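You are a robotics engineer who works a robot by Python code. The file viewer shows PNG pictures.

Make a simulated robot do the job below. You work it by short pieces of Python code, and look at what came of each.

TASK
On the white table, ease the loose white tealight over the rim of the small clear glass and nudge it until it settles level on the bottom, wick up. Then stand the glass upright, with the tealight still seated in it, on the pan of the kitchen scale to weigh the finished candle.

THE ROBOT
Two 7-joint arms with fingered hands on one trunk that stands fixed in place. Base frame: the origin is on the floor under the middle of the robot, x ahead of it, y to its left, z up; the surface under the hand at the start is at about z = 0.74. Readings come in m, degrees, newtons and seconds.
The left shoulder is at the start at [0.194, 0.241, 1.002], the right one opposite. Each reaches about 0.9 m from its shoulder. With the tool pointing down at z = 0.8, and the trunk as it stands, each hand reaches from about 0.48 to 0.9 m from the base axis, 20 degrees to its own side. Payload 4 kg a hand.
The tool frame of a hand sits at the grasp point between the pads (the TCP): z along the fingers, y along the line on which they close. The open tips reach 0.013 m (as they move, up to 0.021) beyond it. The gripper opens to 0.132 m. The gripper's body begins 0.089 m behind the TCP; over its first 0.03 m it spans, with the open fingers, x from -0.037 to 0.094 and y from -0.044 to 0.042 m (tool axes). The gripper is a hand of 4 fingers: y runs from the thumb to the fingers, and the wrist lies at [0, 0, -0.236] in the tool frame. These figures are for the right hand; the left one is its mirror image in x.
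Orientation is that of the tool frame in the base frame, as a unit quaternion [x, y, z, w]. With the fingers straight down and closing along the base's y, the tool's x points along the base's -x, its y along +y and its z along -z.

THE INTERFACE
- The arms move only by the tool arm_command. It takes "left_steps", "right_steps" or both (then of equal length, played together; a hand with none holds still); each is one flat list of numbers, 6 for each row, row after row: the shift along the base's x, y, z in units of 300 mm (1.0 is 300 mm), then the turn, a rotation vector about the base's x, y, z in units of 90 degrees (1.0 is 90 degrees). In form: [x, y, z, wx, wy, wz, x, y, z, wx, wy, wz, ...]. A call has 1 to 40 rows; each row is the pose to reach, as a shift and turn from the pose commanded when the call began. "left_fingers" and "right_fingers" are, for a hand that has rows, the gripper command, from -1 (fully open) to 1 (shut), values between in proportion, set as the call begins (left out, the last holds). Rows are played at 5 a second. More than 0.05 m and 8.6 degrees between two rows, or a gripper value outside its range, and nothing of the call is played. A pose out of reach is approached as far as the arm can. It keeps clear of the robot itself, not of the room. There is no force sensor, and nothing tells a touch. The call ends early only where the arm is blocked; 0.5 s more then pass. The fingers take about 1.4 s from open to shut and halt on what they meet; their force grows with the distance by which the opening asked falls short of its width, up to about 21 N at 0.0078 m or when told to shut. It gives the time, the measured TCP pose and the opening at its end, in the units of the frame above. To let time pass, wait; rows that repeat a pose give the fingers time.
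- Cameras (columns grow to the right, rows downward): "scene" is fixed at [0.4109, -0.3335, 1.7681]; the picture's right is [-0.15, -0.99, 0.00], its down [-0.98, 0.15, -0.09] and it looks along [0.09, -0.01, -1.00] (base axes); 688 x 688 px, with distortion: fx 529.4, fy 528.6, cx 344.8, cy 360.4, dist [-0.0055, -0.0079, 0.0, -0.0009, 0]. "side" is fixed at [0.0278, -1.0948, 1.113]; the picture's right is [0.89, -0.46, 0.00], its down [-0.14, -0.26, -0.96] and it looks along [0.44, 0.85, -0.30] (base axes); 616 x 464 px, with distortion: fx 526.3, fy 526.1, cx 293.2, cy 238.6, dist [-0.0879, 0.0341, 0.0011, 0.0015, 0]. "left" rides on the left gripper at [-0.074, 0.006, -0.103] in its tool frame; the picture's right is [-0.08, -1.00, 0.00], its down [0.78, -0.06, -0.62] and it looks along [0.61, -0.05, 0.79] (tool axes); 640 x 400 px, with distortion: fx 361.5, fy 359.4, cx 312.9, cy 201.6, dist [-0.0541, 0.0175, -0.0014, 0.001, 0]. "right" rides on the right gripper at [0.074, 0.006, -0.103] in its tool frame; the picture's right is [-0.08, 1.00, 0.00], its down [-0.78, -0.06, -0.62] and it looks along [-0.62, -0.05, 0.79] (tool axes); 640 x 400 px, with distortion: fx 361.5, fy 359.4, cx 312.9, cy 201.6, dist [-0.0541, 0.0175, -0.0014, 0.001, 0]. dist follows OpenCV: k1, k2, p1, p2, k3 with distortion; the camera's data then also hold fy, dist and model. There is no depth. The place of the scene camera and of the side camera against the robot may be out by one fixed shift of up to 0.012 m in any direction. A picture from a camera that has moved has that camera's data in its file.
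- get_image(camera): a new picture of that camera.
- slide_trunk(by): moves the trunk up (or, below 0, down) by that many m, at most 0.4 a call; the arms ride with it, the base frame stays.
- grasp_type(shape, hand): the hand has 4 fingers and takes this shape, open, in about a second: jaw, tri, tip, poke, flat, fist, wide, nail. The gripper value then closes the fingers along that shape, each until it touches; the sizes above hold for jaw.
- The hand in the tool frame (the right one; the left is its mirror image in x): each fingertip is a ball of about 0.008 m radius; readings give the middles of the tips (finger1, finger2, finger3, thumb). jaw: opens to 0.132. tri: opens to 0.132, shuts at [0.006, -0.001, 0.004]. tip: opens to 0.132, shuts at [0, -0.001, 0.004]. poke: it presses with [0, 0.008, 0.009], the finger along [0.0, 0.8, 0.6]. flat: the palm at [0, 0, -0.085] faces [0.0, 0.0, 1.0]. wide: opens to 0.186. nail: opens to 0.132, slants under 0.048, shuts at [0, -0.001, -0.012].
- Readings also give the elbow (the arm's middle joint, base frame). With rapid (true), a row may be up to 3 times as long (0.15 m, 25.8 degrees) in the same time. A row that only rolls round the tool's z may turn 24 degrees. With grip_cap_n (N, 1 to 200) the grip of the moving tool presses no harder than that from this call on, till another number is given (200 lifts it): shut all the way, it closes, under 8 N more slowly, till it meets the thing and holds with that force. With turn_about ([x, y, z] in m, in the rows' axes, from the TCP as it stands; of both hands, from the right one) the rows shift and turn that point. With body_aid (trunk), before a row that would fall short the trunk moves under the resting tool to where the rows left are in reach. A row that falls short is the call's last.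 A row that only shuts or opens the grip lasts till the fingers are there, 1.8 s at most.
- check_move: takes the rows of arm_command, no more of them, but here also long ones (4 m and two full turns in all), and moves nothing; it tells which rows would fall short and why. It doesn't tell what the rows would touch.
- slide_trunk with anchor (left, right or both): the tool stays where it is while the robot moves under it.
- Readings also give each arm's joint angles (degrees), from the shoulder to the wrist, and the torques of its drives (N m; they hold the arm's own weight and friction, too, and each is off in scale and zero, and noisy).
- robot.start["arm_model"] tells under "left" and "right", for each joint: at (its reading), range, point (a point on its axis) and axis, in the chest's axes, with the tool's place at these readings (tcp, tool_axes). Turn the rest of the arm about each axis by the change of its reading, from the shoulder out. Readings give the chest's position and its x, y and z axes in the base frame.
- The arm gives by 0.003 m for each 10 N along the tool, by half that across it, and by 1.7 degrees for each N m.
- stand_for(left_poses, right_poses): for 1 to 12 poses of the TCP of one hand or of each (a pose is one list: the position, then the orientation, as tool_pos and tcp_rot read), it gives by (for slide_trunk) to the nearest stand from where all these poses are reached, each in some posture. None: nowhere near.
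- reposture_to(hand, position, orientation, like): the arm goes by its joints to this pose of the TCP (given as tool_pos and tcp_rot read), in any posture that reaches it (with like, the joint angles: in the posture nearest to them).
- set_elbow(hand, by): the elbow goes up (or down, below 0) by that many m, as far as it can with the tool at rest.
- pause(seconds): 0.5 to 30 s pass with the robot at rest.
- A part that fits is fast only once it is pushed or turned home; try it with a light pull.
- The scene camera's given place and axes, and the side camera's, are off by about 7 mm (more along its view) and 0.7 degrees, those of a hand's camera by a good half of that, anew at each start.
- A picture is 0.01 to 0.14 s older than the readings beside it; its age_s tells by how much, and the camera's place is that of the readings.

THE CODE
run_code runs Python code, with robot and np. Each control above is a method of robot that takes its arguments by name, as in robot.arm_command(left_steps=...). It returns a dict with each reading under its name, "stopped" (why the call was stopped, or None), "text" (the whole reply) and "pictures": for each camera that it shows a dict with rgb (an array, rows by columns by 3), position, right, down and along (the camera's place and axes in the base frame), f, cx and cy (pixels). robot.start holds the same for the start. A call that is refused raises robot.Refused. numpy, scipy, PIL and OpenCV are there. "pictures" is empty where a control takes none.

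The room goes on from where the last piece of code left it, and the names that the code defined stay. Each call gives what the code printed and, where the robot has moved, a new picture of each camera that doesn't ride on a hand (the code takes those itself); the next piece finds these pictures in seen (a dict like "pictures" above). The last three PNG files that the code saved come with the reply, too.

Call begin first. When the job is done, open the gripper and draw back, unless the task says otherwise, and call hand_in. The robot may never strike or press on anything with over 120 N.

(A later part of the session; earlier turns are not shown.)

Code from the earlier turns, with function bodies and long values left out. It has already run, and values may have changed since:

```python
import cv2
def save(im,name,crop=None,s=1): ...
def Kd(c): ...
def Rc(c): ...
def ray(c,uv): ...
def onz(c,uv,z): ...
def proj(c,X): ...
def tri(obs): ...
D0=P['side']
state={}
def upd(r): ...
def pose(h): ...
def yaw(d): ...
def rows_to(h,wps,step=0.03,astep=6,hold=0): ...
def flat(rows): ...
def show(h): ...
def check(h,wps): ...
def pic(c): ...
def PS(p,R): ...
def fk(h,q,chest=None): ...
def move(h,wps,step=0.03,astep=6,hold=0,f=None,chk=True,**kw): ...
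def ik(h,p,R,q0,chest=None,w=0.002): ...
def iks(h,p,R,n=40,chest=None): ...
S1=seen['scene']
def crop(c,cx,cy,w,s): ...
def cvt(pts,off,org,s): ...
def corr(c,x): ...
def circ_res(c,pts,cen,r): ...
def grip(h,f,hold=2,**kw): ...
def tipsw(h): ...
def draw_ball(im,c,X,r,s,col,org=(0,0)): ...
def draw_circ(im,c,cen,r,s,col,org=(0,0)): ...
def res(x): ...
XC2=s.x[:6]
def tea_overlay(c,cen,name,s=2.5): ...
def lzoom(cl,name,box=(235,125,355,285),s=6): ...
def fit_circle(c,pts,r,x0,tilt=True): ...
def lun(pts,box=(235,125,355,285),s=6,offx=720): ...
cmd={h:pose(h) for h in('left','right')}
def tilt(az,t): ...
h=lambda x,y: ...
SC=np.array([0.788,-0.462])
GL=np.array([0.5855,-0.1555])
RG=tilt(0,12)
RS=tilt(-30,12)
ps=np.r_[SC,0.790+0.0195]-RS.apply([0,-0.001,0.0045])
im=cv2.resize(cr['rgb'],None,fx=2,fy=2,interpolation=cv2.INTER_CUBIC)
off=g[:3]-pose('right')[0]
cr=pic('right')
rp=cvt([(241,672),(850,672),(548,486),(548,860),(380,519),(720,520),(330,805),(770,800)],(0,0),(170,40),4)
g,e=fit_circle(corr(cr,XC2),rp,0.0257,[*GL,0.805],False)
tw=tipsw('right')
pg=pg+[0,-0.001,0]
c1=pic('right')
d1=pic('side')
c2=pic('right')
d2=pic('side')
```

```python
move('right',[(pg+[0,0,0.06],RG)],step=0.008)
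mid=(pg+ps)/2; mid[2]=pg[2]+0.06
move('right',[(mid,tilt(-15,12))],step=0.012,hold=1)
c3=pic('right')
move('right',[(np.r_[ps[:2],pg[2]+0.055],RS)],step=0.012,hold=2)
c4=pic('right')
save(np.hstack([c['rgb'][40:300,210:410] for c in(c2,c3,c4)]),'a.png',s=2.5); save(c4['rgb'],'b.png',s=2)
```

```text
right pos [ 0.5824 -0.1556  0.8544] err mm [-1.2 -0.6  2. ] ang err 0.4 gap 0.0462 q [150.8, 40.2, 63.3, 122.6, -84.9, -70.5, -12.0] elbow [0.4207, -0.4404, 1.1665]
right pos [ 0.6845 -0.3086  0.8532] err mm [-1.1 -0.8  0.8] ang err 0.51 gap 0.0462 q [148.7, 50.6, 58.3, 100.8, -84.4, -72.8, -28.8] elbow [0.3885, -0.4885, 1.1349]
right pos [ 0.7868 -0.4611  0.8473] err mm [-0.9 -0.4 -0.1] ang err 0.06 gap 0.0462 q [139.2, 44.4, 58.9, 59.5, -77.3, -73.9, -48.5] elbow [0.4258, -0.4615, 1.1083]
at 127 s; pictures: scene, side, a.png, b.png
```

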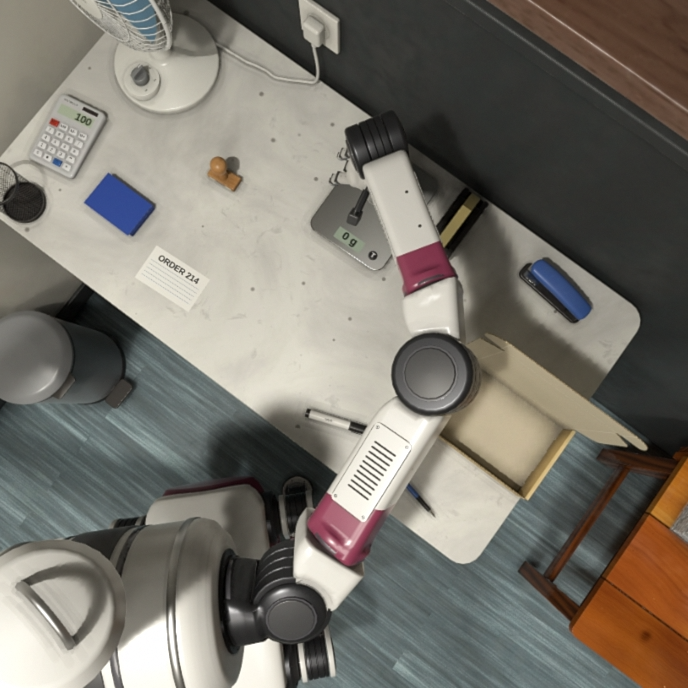

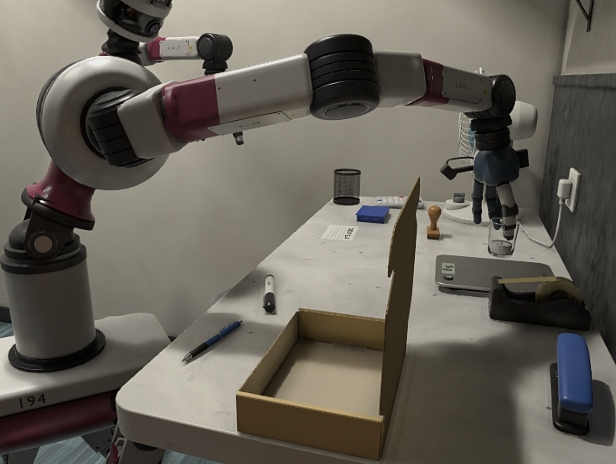

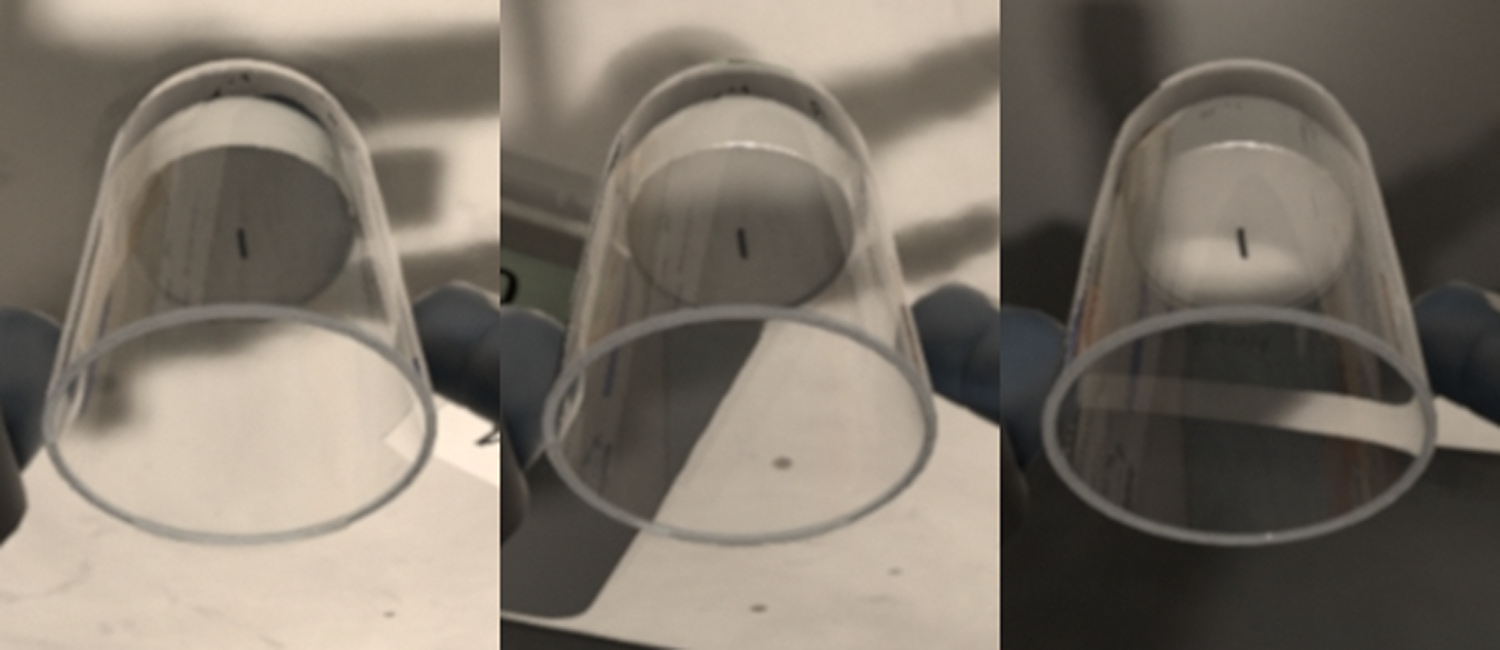

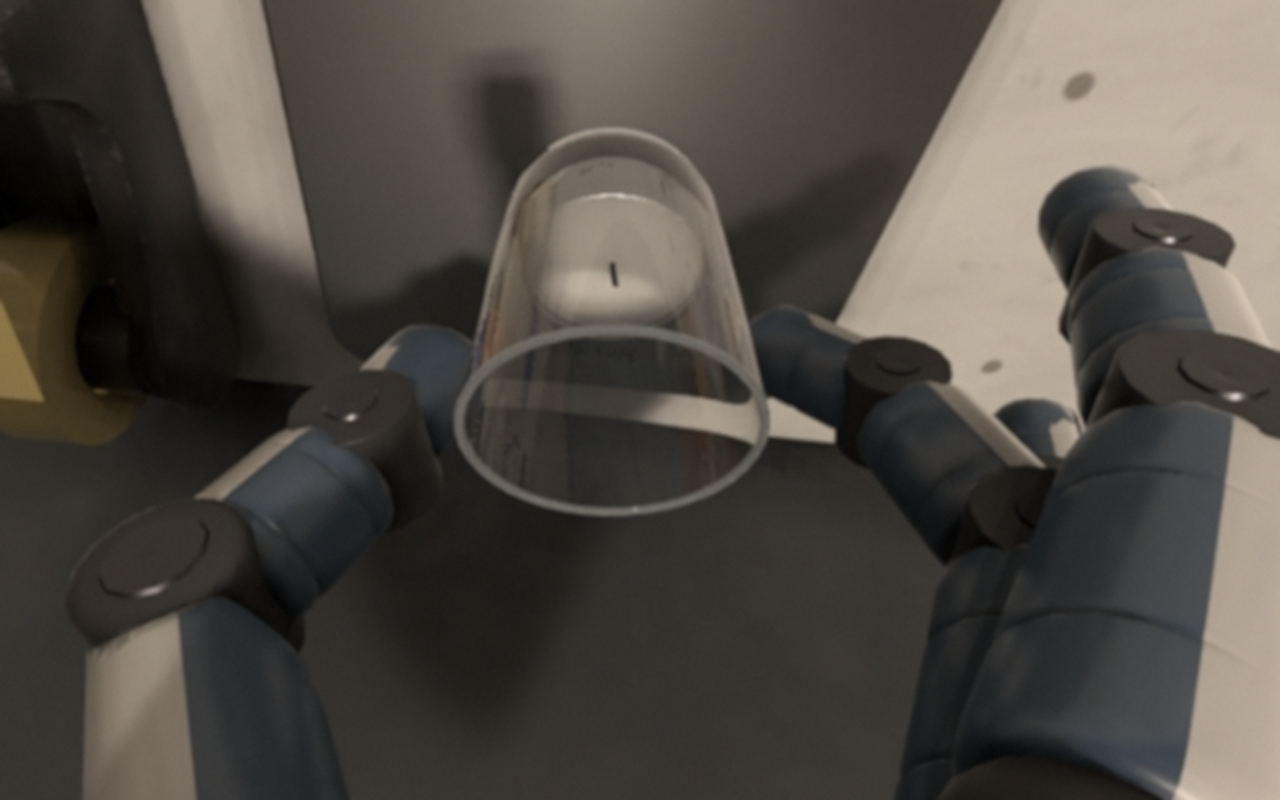

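```python
def disp():
    s=pic('scene')['rgb']; return cv2.resize(s[218:258,328:370],None,fx=6,fy=6,interpolation=cv2.INTER_CUBIC)
def sidez():
    return cv2.resize(pic('side')['rgb'][225:290,478:520],None,fx=6,fy=6,interpolation=cv2.INTER_CUBIC)
ims=[]
for z,st in((0.822,0.005),(0.818,0.002),(0.816,0.002)):
    move('right',[(np.r_[ps[:2],z],RS)],step=st,hold=3); ims.append(np.vstack([disp(),sidez()]))
save(np.hstack(ims),'a.png',s=1.5)
```

```text
right pos [ 0.7865 -0.4611  0.8237] err mm [-1.2 -0.4  1.7] ang err 0.15 gap 0.0462 q [137.4, 44.7, 57.9, 60.4, -77.5, -71.0, -47.7] elbow [0.4311, -0.4647, 1.0983]
right pos [ 0.7877 -0.4613  0.819 ] err mm [ 0.  -0.6  1. ] ang err 0.15 gap 0.0462 q [136.9, 44.4, 57.8, 59.9, -77.4, -70.6, -47.8] elbow [0.431, -0.4625, 1.0975]
right pos [ 0.7873 -0.4613  0.817 ] err mm [-0.4 -0.6  1. ] ang err 0.15 gap 0.0462 q [136.7, 44.4, 57.7, 59.9, -77.4, -70.4, -47.8] elbow [0.4307, -0.4627, 1.0925]
at 132 s; pictures: scene, side, a.png
```

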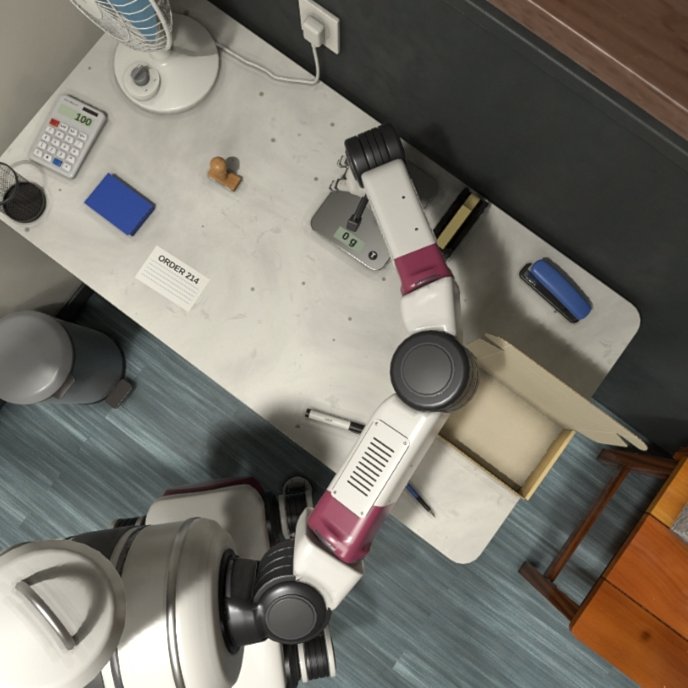

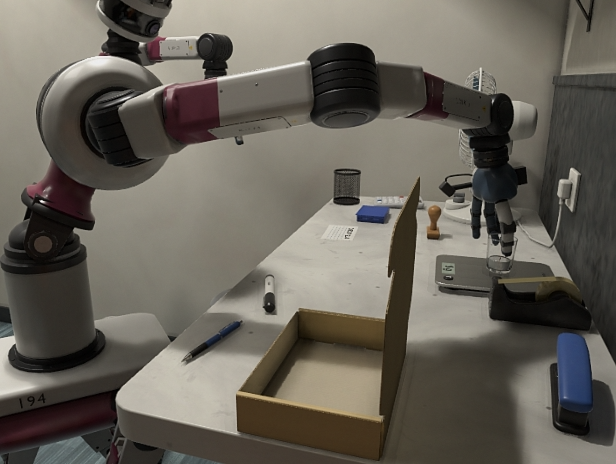

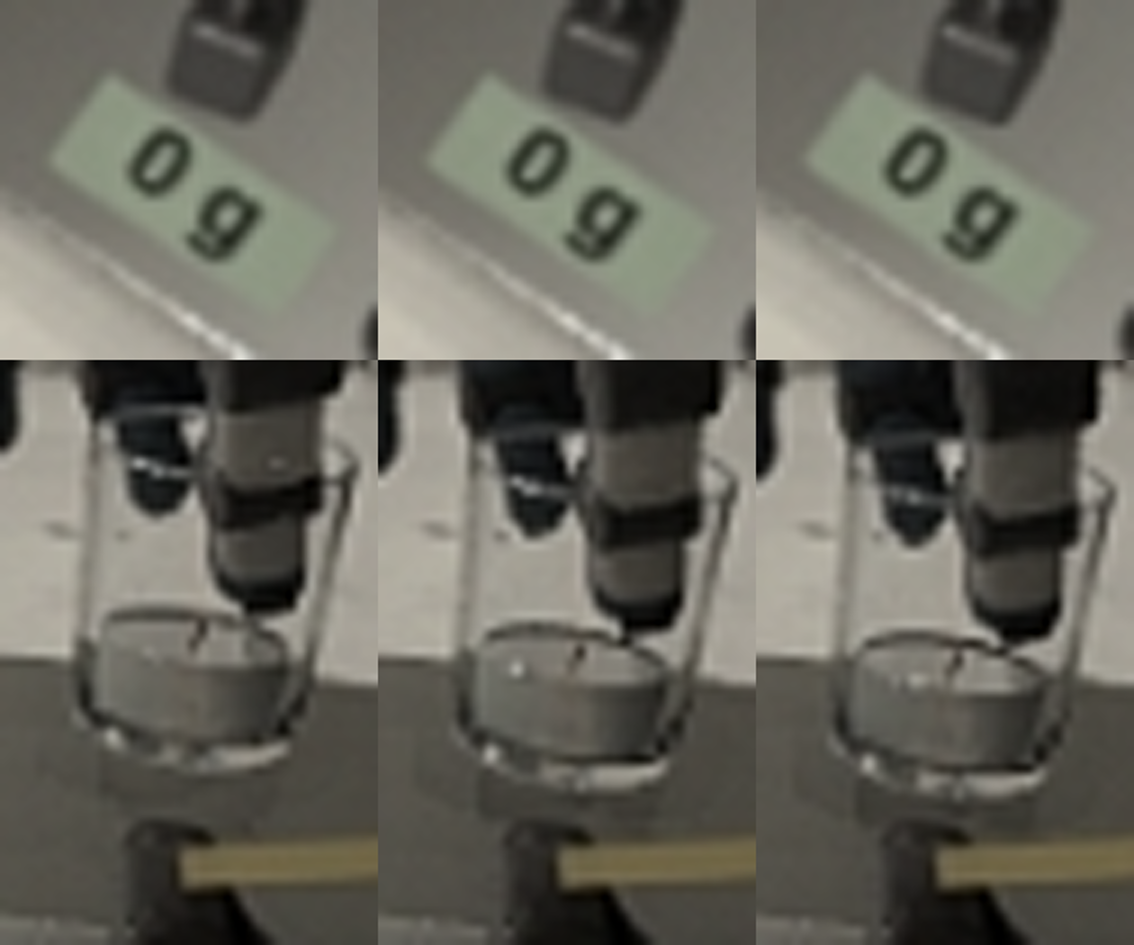

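```python
def dg():
    g=cv2.cvtColor(pic('scene')['rgb'][229:251,337:361],cv2.COLOR_RGB2GRAY).astype(float); return (g-g.mean())/g.std()
ref=dg(); ims=[]
z=0.816
for i in range(6):
    z-=0.001
    move('right',[(np.r_[ps[:2],z],RS)],step=0.002,hold=3); ims.append(np.vstack([disp(),sidez()]))
    k=(dg()*ref).mean(); print(round(z,4),round(k,3))
    if k<0.9: break
save(np.hstack(ims),'a.png')
```

```text
right pos [ 0.7879 -0.4611  0.8158] err mm [ 0.2 -0.4  0.8] ang err 0.15 gap 0.0462 q [136.6, 44.4, 57.7, 59.9, -77.4, -70.3, -47.8] elbow [0.4298, -0.4644, 1.094]
0.815 0.998
right pos [ 0.7875 -0.461   0.8153] err mm [-0.2 -0.3  1.3] ang err 0.15 gap 0.0462 q [136.7, 44.4, 57.6, 60.1, -77.4, -70.2, -47.7] elbow [0.4298, -0.4644, 1.094]
0.814 0.994
right pos [ 0.7876 -0.46    0.8135] err mm [-0.1  0.7  0.5] ang err 0.24 gap 0.0462 q [136.5, 44.4, 57.6, 60.1, -77.4, -70.0, -47.7] elbow [0.4298, -0.4644, 1.094]
0.813 0.988
right pos [ 0.7871 -0.4608  0.814 ] err mm [-0.6 -0.1  2. ] ang err 0.27 gap 0.0462 q [136.6, 44.6, 57.5, 60.4, -77.5, -69.9, -47.5] elbow [0.4284, -0.4644, 1.0938]
0.812 0.973
right pos [ 0.7866 -0.4605  0.8112] err mm [-1.1  0.2  0.2] ang err 0.26 gap 0.0462 q [136.5, 44.6, 57.4, 60.4, -77.5, -69.8, -47.5] elbow [0.4287, -0.4642, 1.0927]
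0.811 0.964
right pos [ 0.7861 -0.4609  0.8108] err mm [-1.6 -0.2  0.8] ang err 0.17 gap 0.0462 q [136.4, 44.5, 57.4, 60.3, -77.5, -69.7, -47.5] elbow [0.431, -0.465, 1.0922]
0.81 0.295
at 137 s; pictures: scene, side, a.png
```

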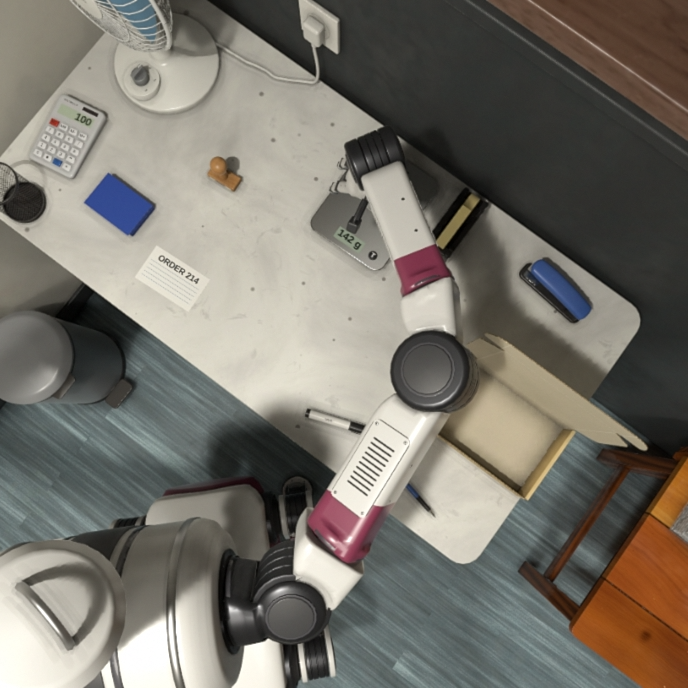

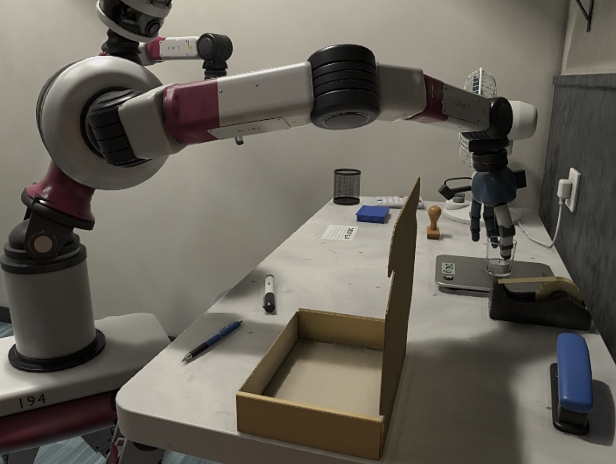

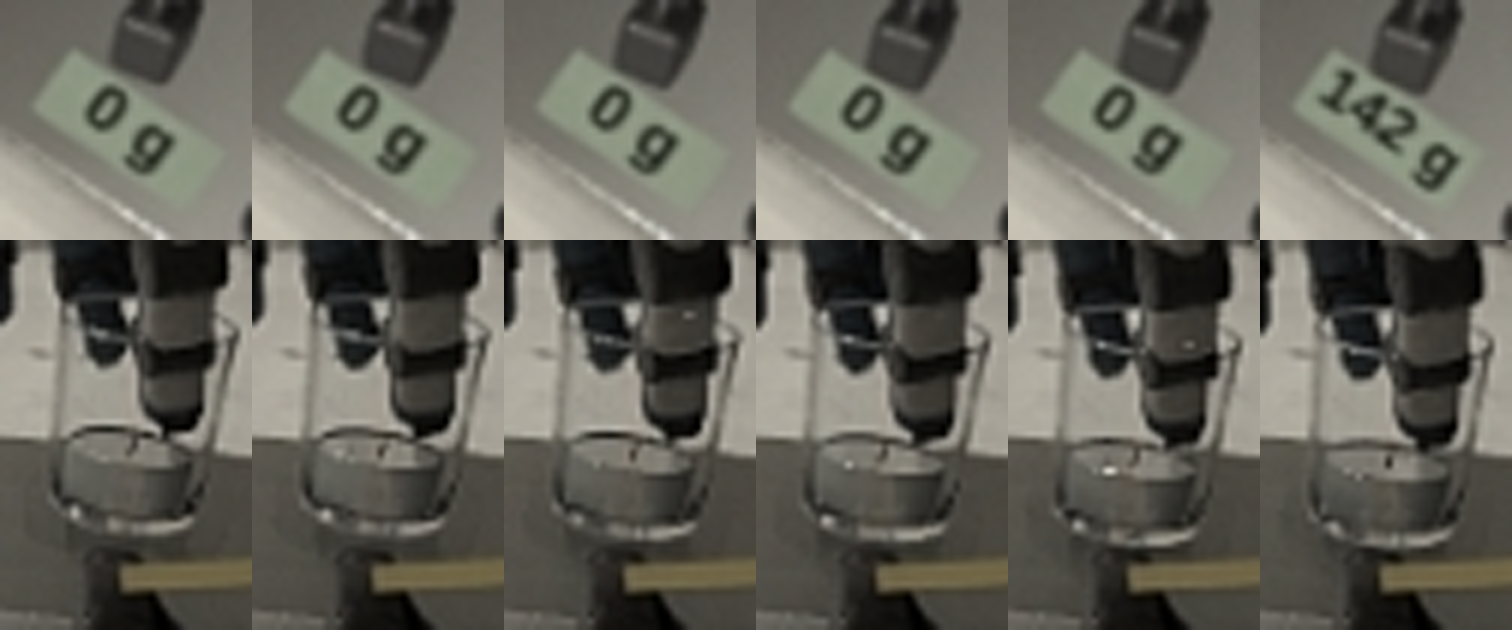

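```python
grip('right',0.12,hold=5); a=np.vstack([disp(),sidez()])
grip('right',-0.3,hold=3); b=np.vstack([disp(),sidez()])
c5=pic('right')
move('right',[(np.r_[ps[:2],0.87],RS)],step=0.01,hold=1)
c6=pic('right')
save(np.hstack([a,b,np.vstack([disp(),sidez()])]),'a.png',s=1.5); save(c5['rgb'],'b.png',(170,40,470,300),4)
```

```text
f 0.12 gap 0.0571 [[0.0231, 0.1018, -0.0111], [-0.0001, 0.0355, 0.004], [-0.0233, 0.101, -0.0123], [0.0004, -0.0383, 0.0024]] None
f -0.3 gap 0.0833 [[0.0231, 0.1004, -0.0096], [-0.0003, 0.0513, 0.0053], [-0.0233, 0.101, -0.0123], [0.0001, -0.0527, 0.0036]] None
right pos [ 0.7868 -0.461   0.8717] err mm [-0.9 -0.3  1.7] ang err 0.17 gap 0.0833 q [141.2, 44.0, 59.1, 58.6, -76.7, -76.2, -49.2] elbow [0.4274, -0.4612, 1.1177]
at 142 s; pictures: scene, side, a.png, b.png
```

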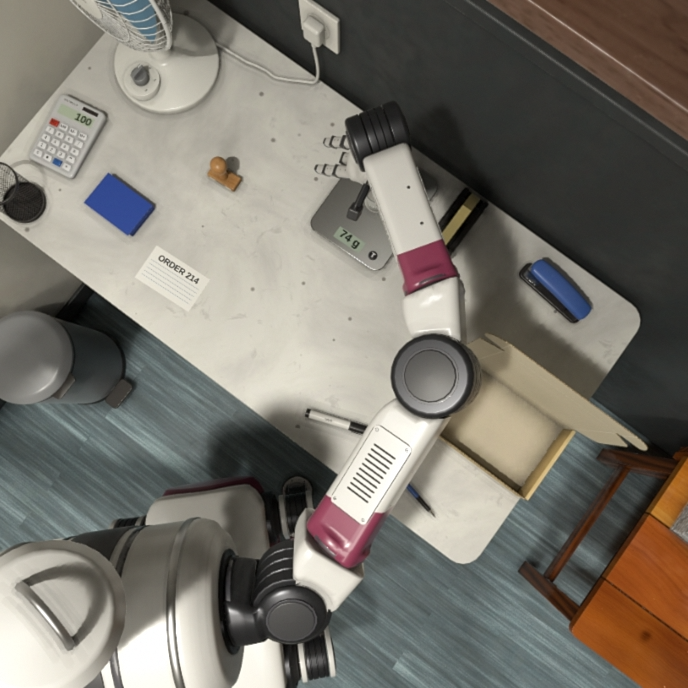

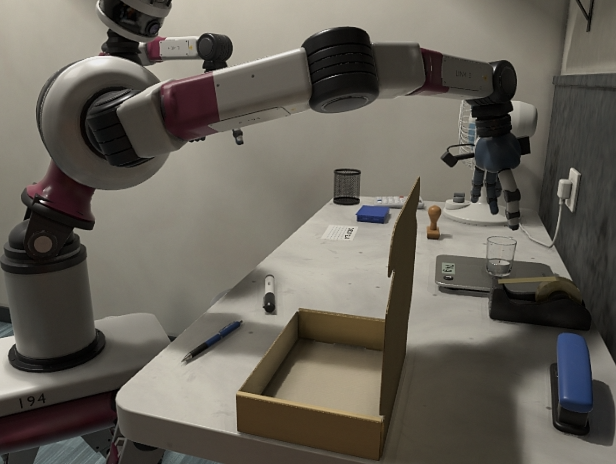

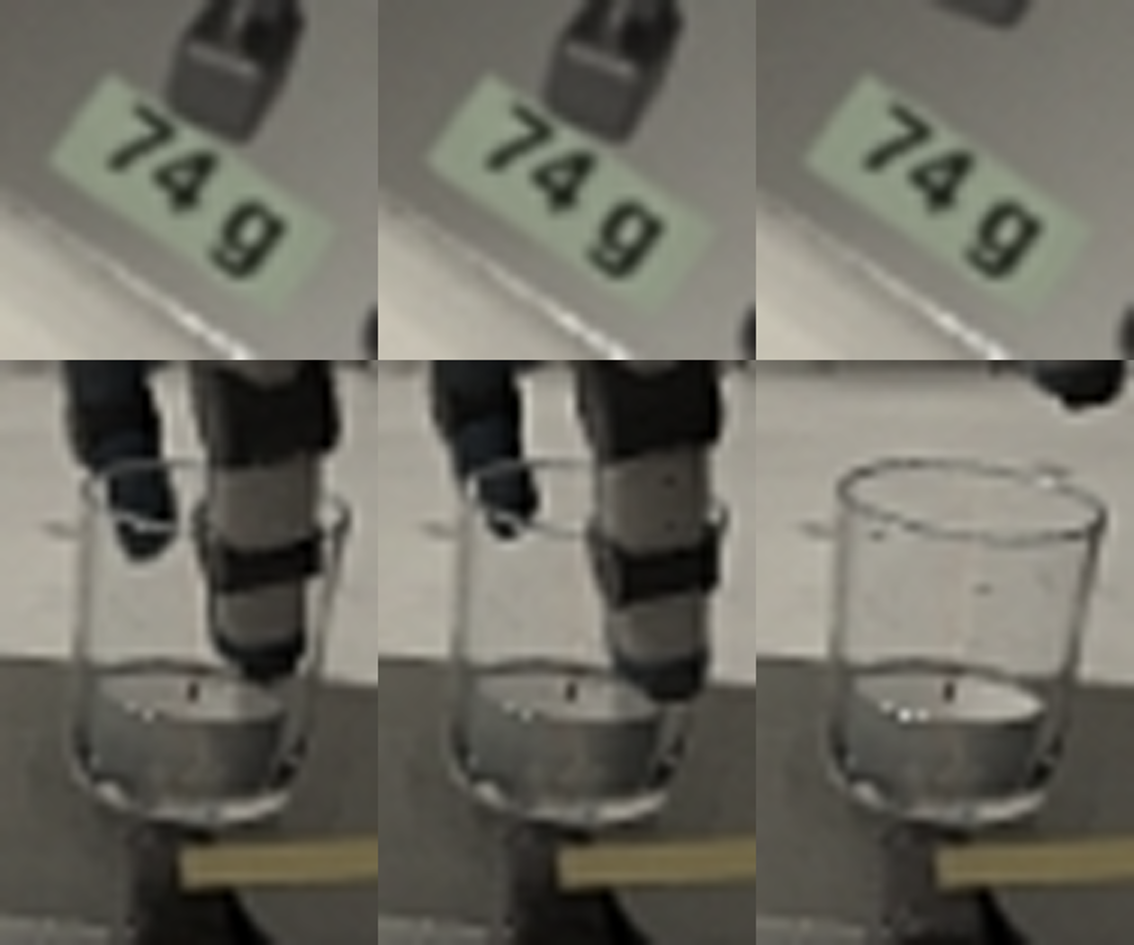

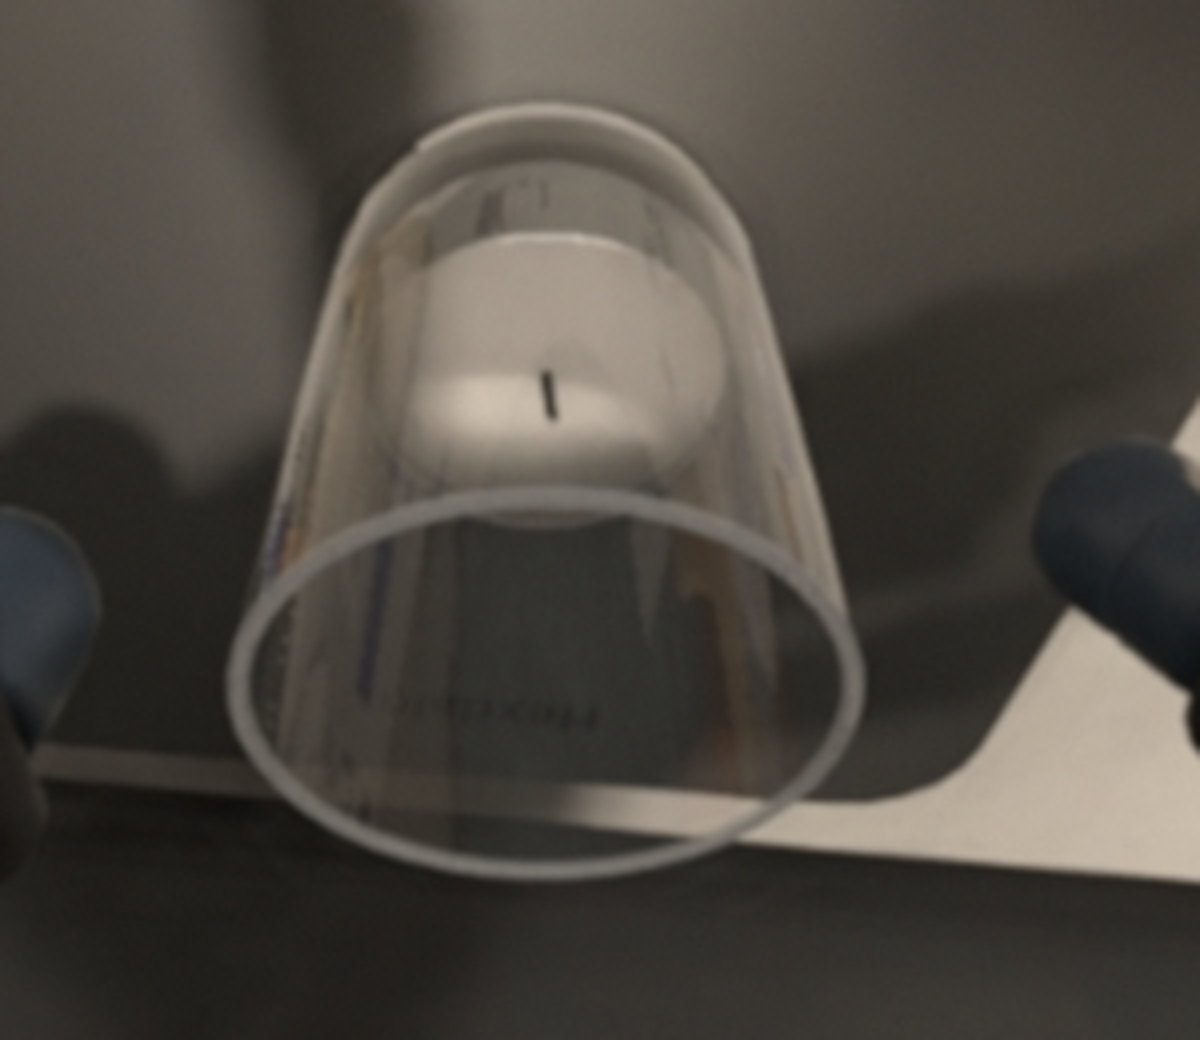

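```python
move('right',[((0.72,-0.42,0.89),RS),((0.68,-0.395,0.86),tilt(-30,25)),((0.675,-0.39,0.83),tilt(-30,32))],step=0.02,hold=2,f=-1)
cr=pic('right'); u=proj(corr(cr,XC2),(*SC,0.79))[0]; im,org=crop(cr,u[0],u[1],160,6); print(org); save(im,'a.png'); save(np.ascontiguousarray(cr['rgb'][::-1,::-1]),'b.png',s=2)
```

```text
right pos [ 0.6742 -0.3899  0.8316] err mm [-0.8  0.1  1.6] ang err 0.24 gap 0.1323 q [150.1, 62.4, 51.4, 116.1, -115.1, -70.6, -2.4] elbow [0.3355, -0.5353, 1.109]
(231, 123)
at 145 s; pictures: scene, side, a.png, b.png
```

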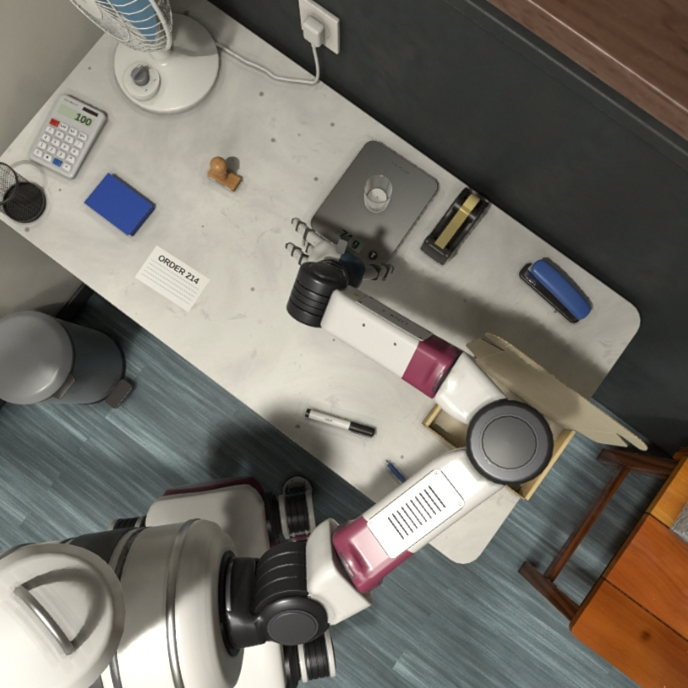

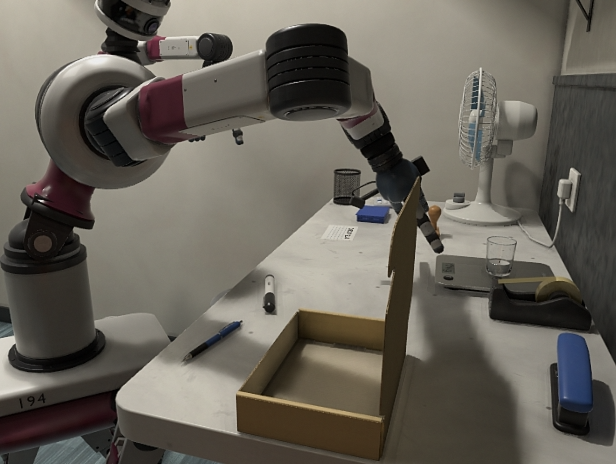

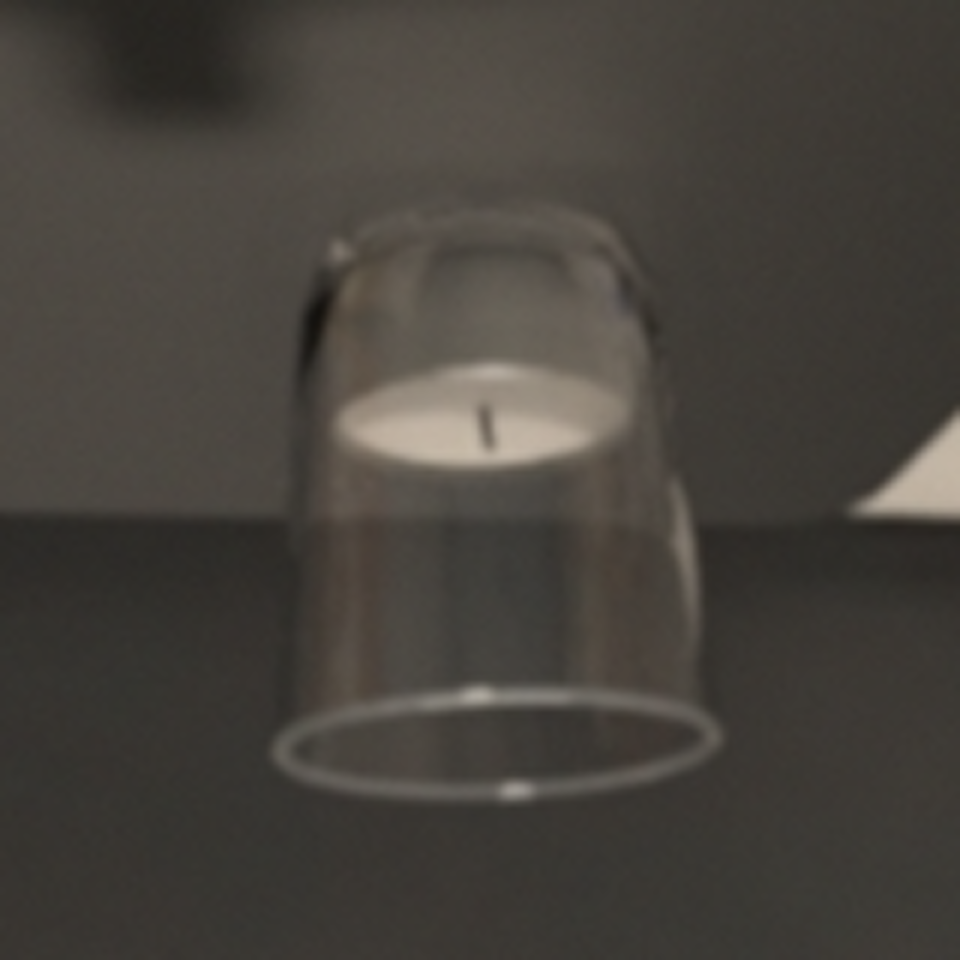

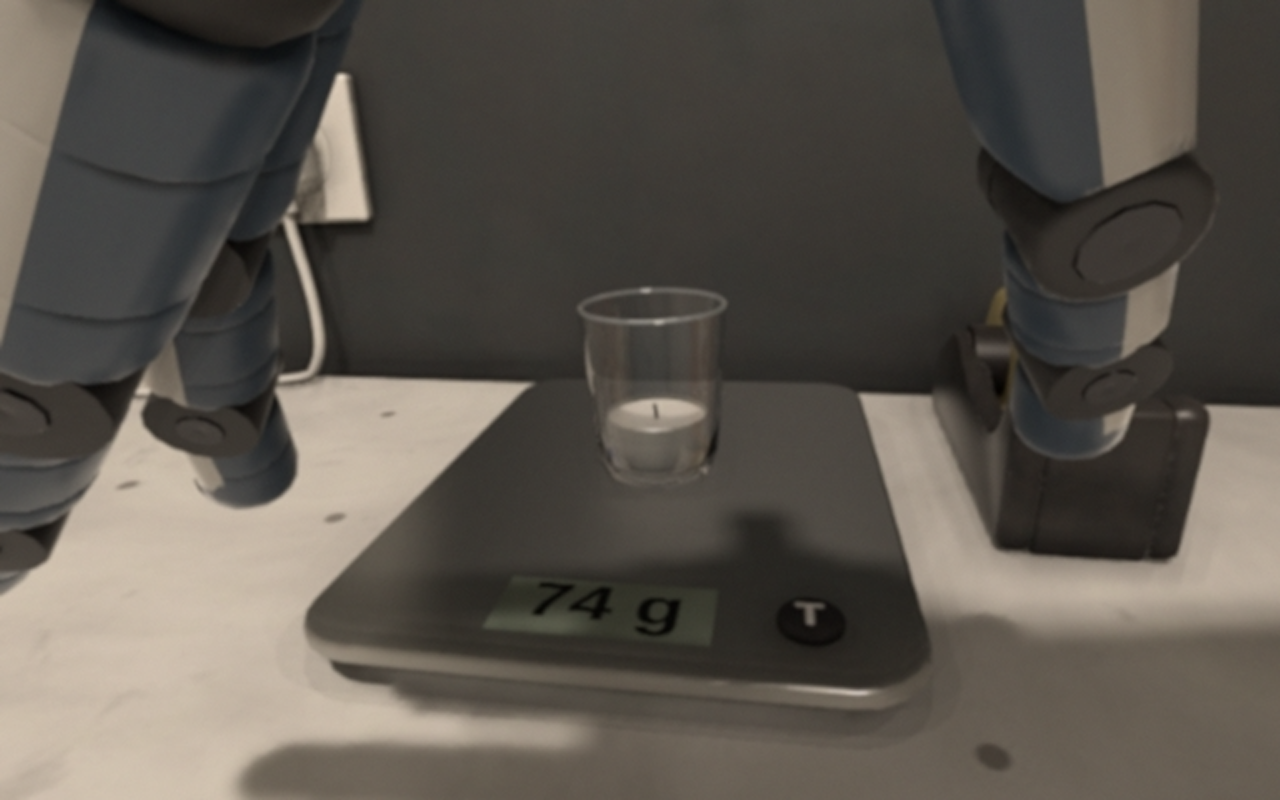

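```python
move('right',[((0.66,-0.36,0.90),tilt(-25,18)),((0.58,-0.20,0.94),tilt(-10,8))],step=0.025,hold=2)
upd(robot.pause(seconds=2))
s=pic('scene'); d=pic('side')
save(np.hstack([S1['rgb'],s['rgb']]),'a.png'); save(np.hstack([D0['rgb'],d['rgb']]),'b.png'); save(s['rgb'],'c.png',(300,130,450,280),6)
```

```text
right pos [ 0.5797 -0.1987  0.9417] err mm [-0.3  1.3  1.7] ang err 0.41 gap 0.1323 q [155.3, 46.4, 72.2, 116.3, -72.5, -85.8, -14.0] elbow [0.3906, -0.4725, 1.1733]
at 150 s; pictures: scene, side, a.png, b.png, c.png
```

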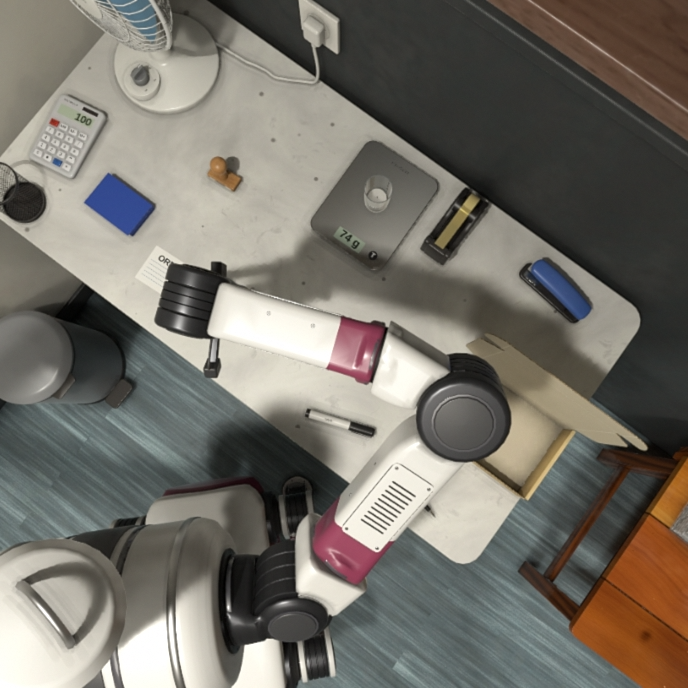

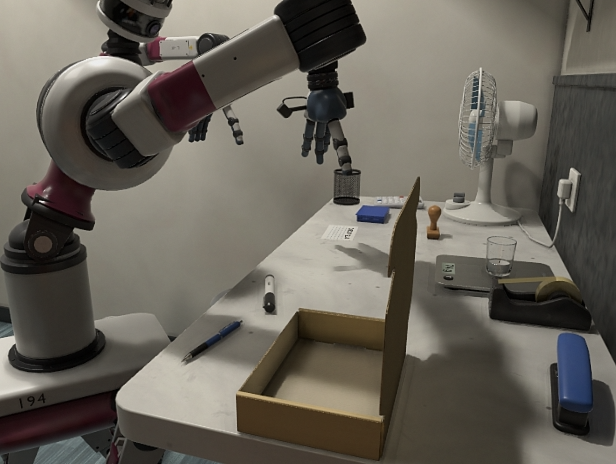

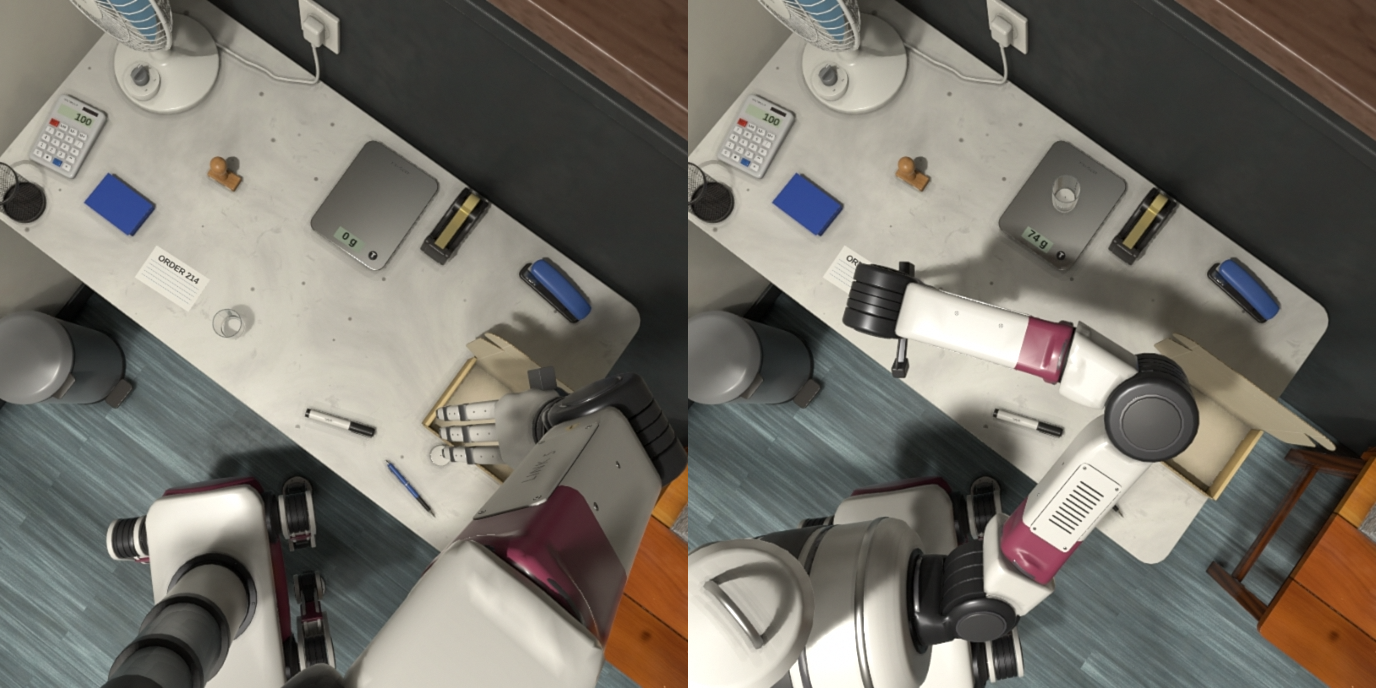

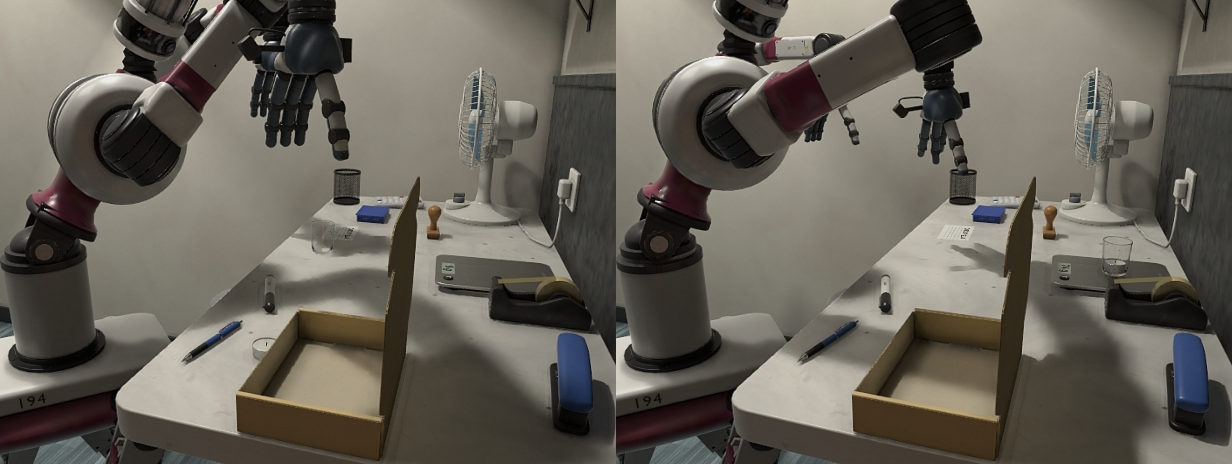

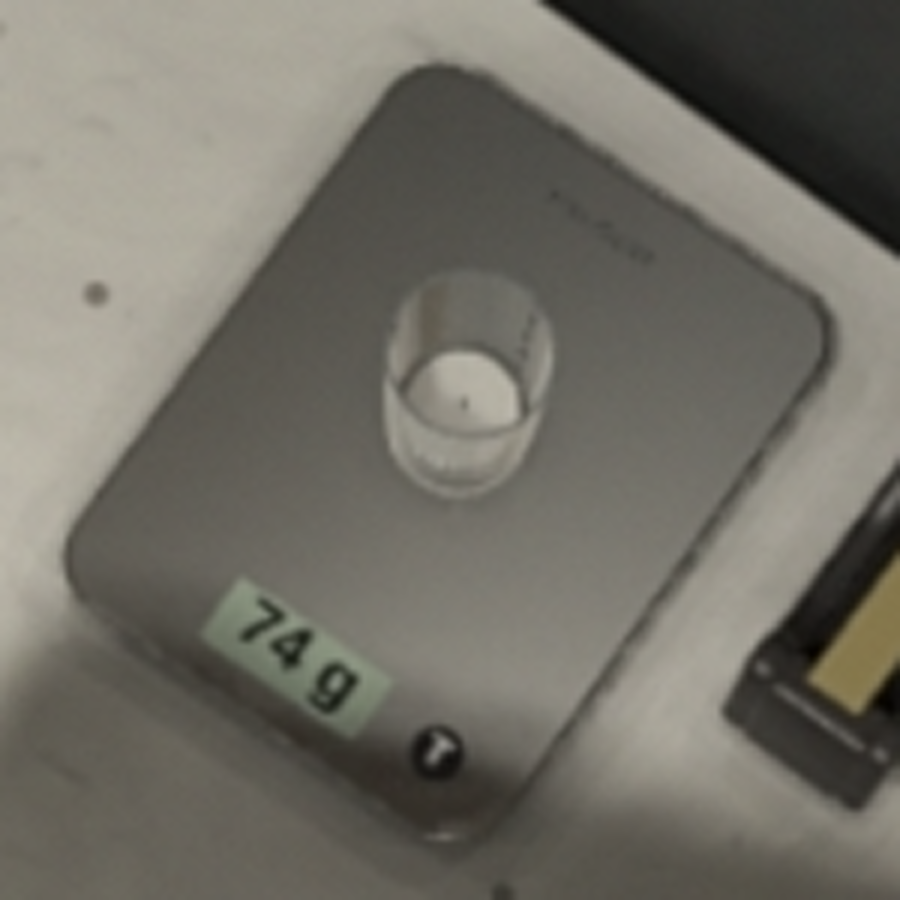

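Request:
hand_in()

```text
Handed in.
```

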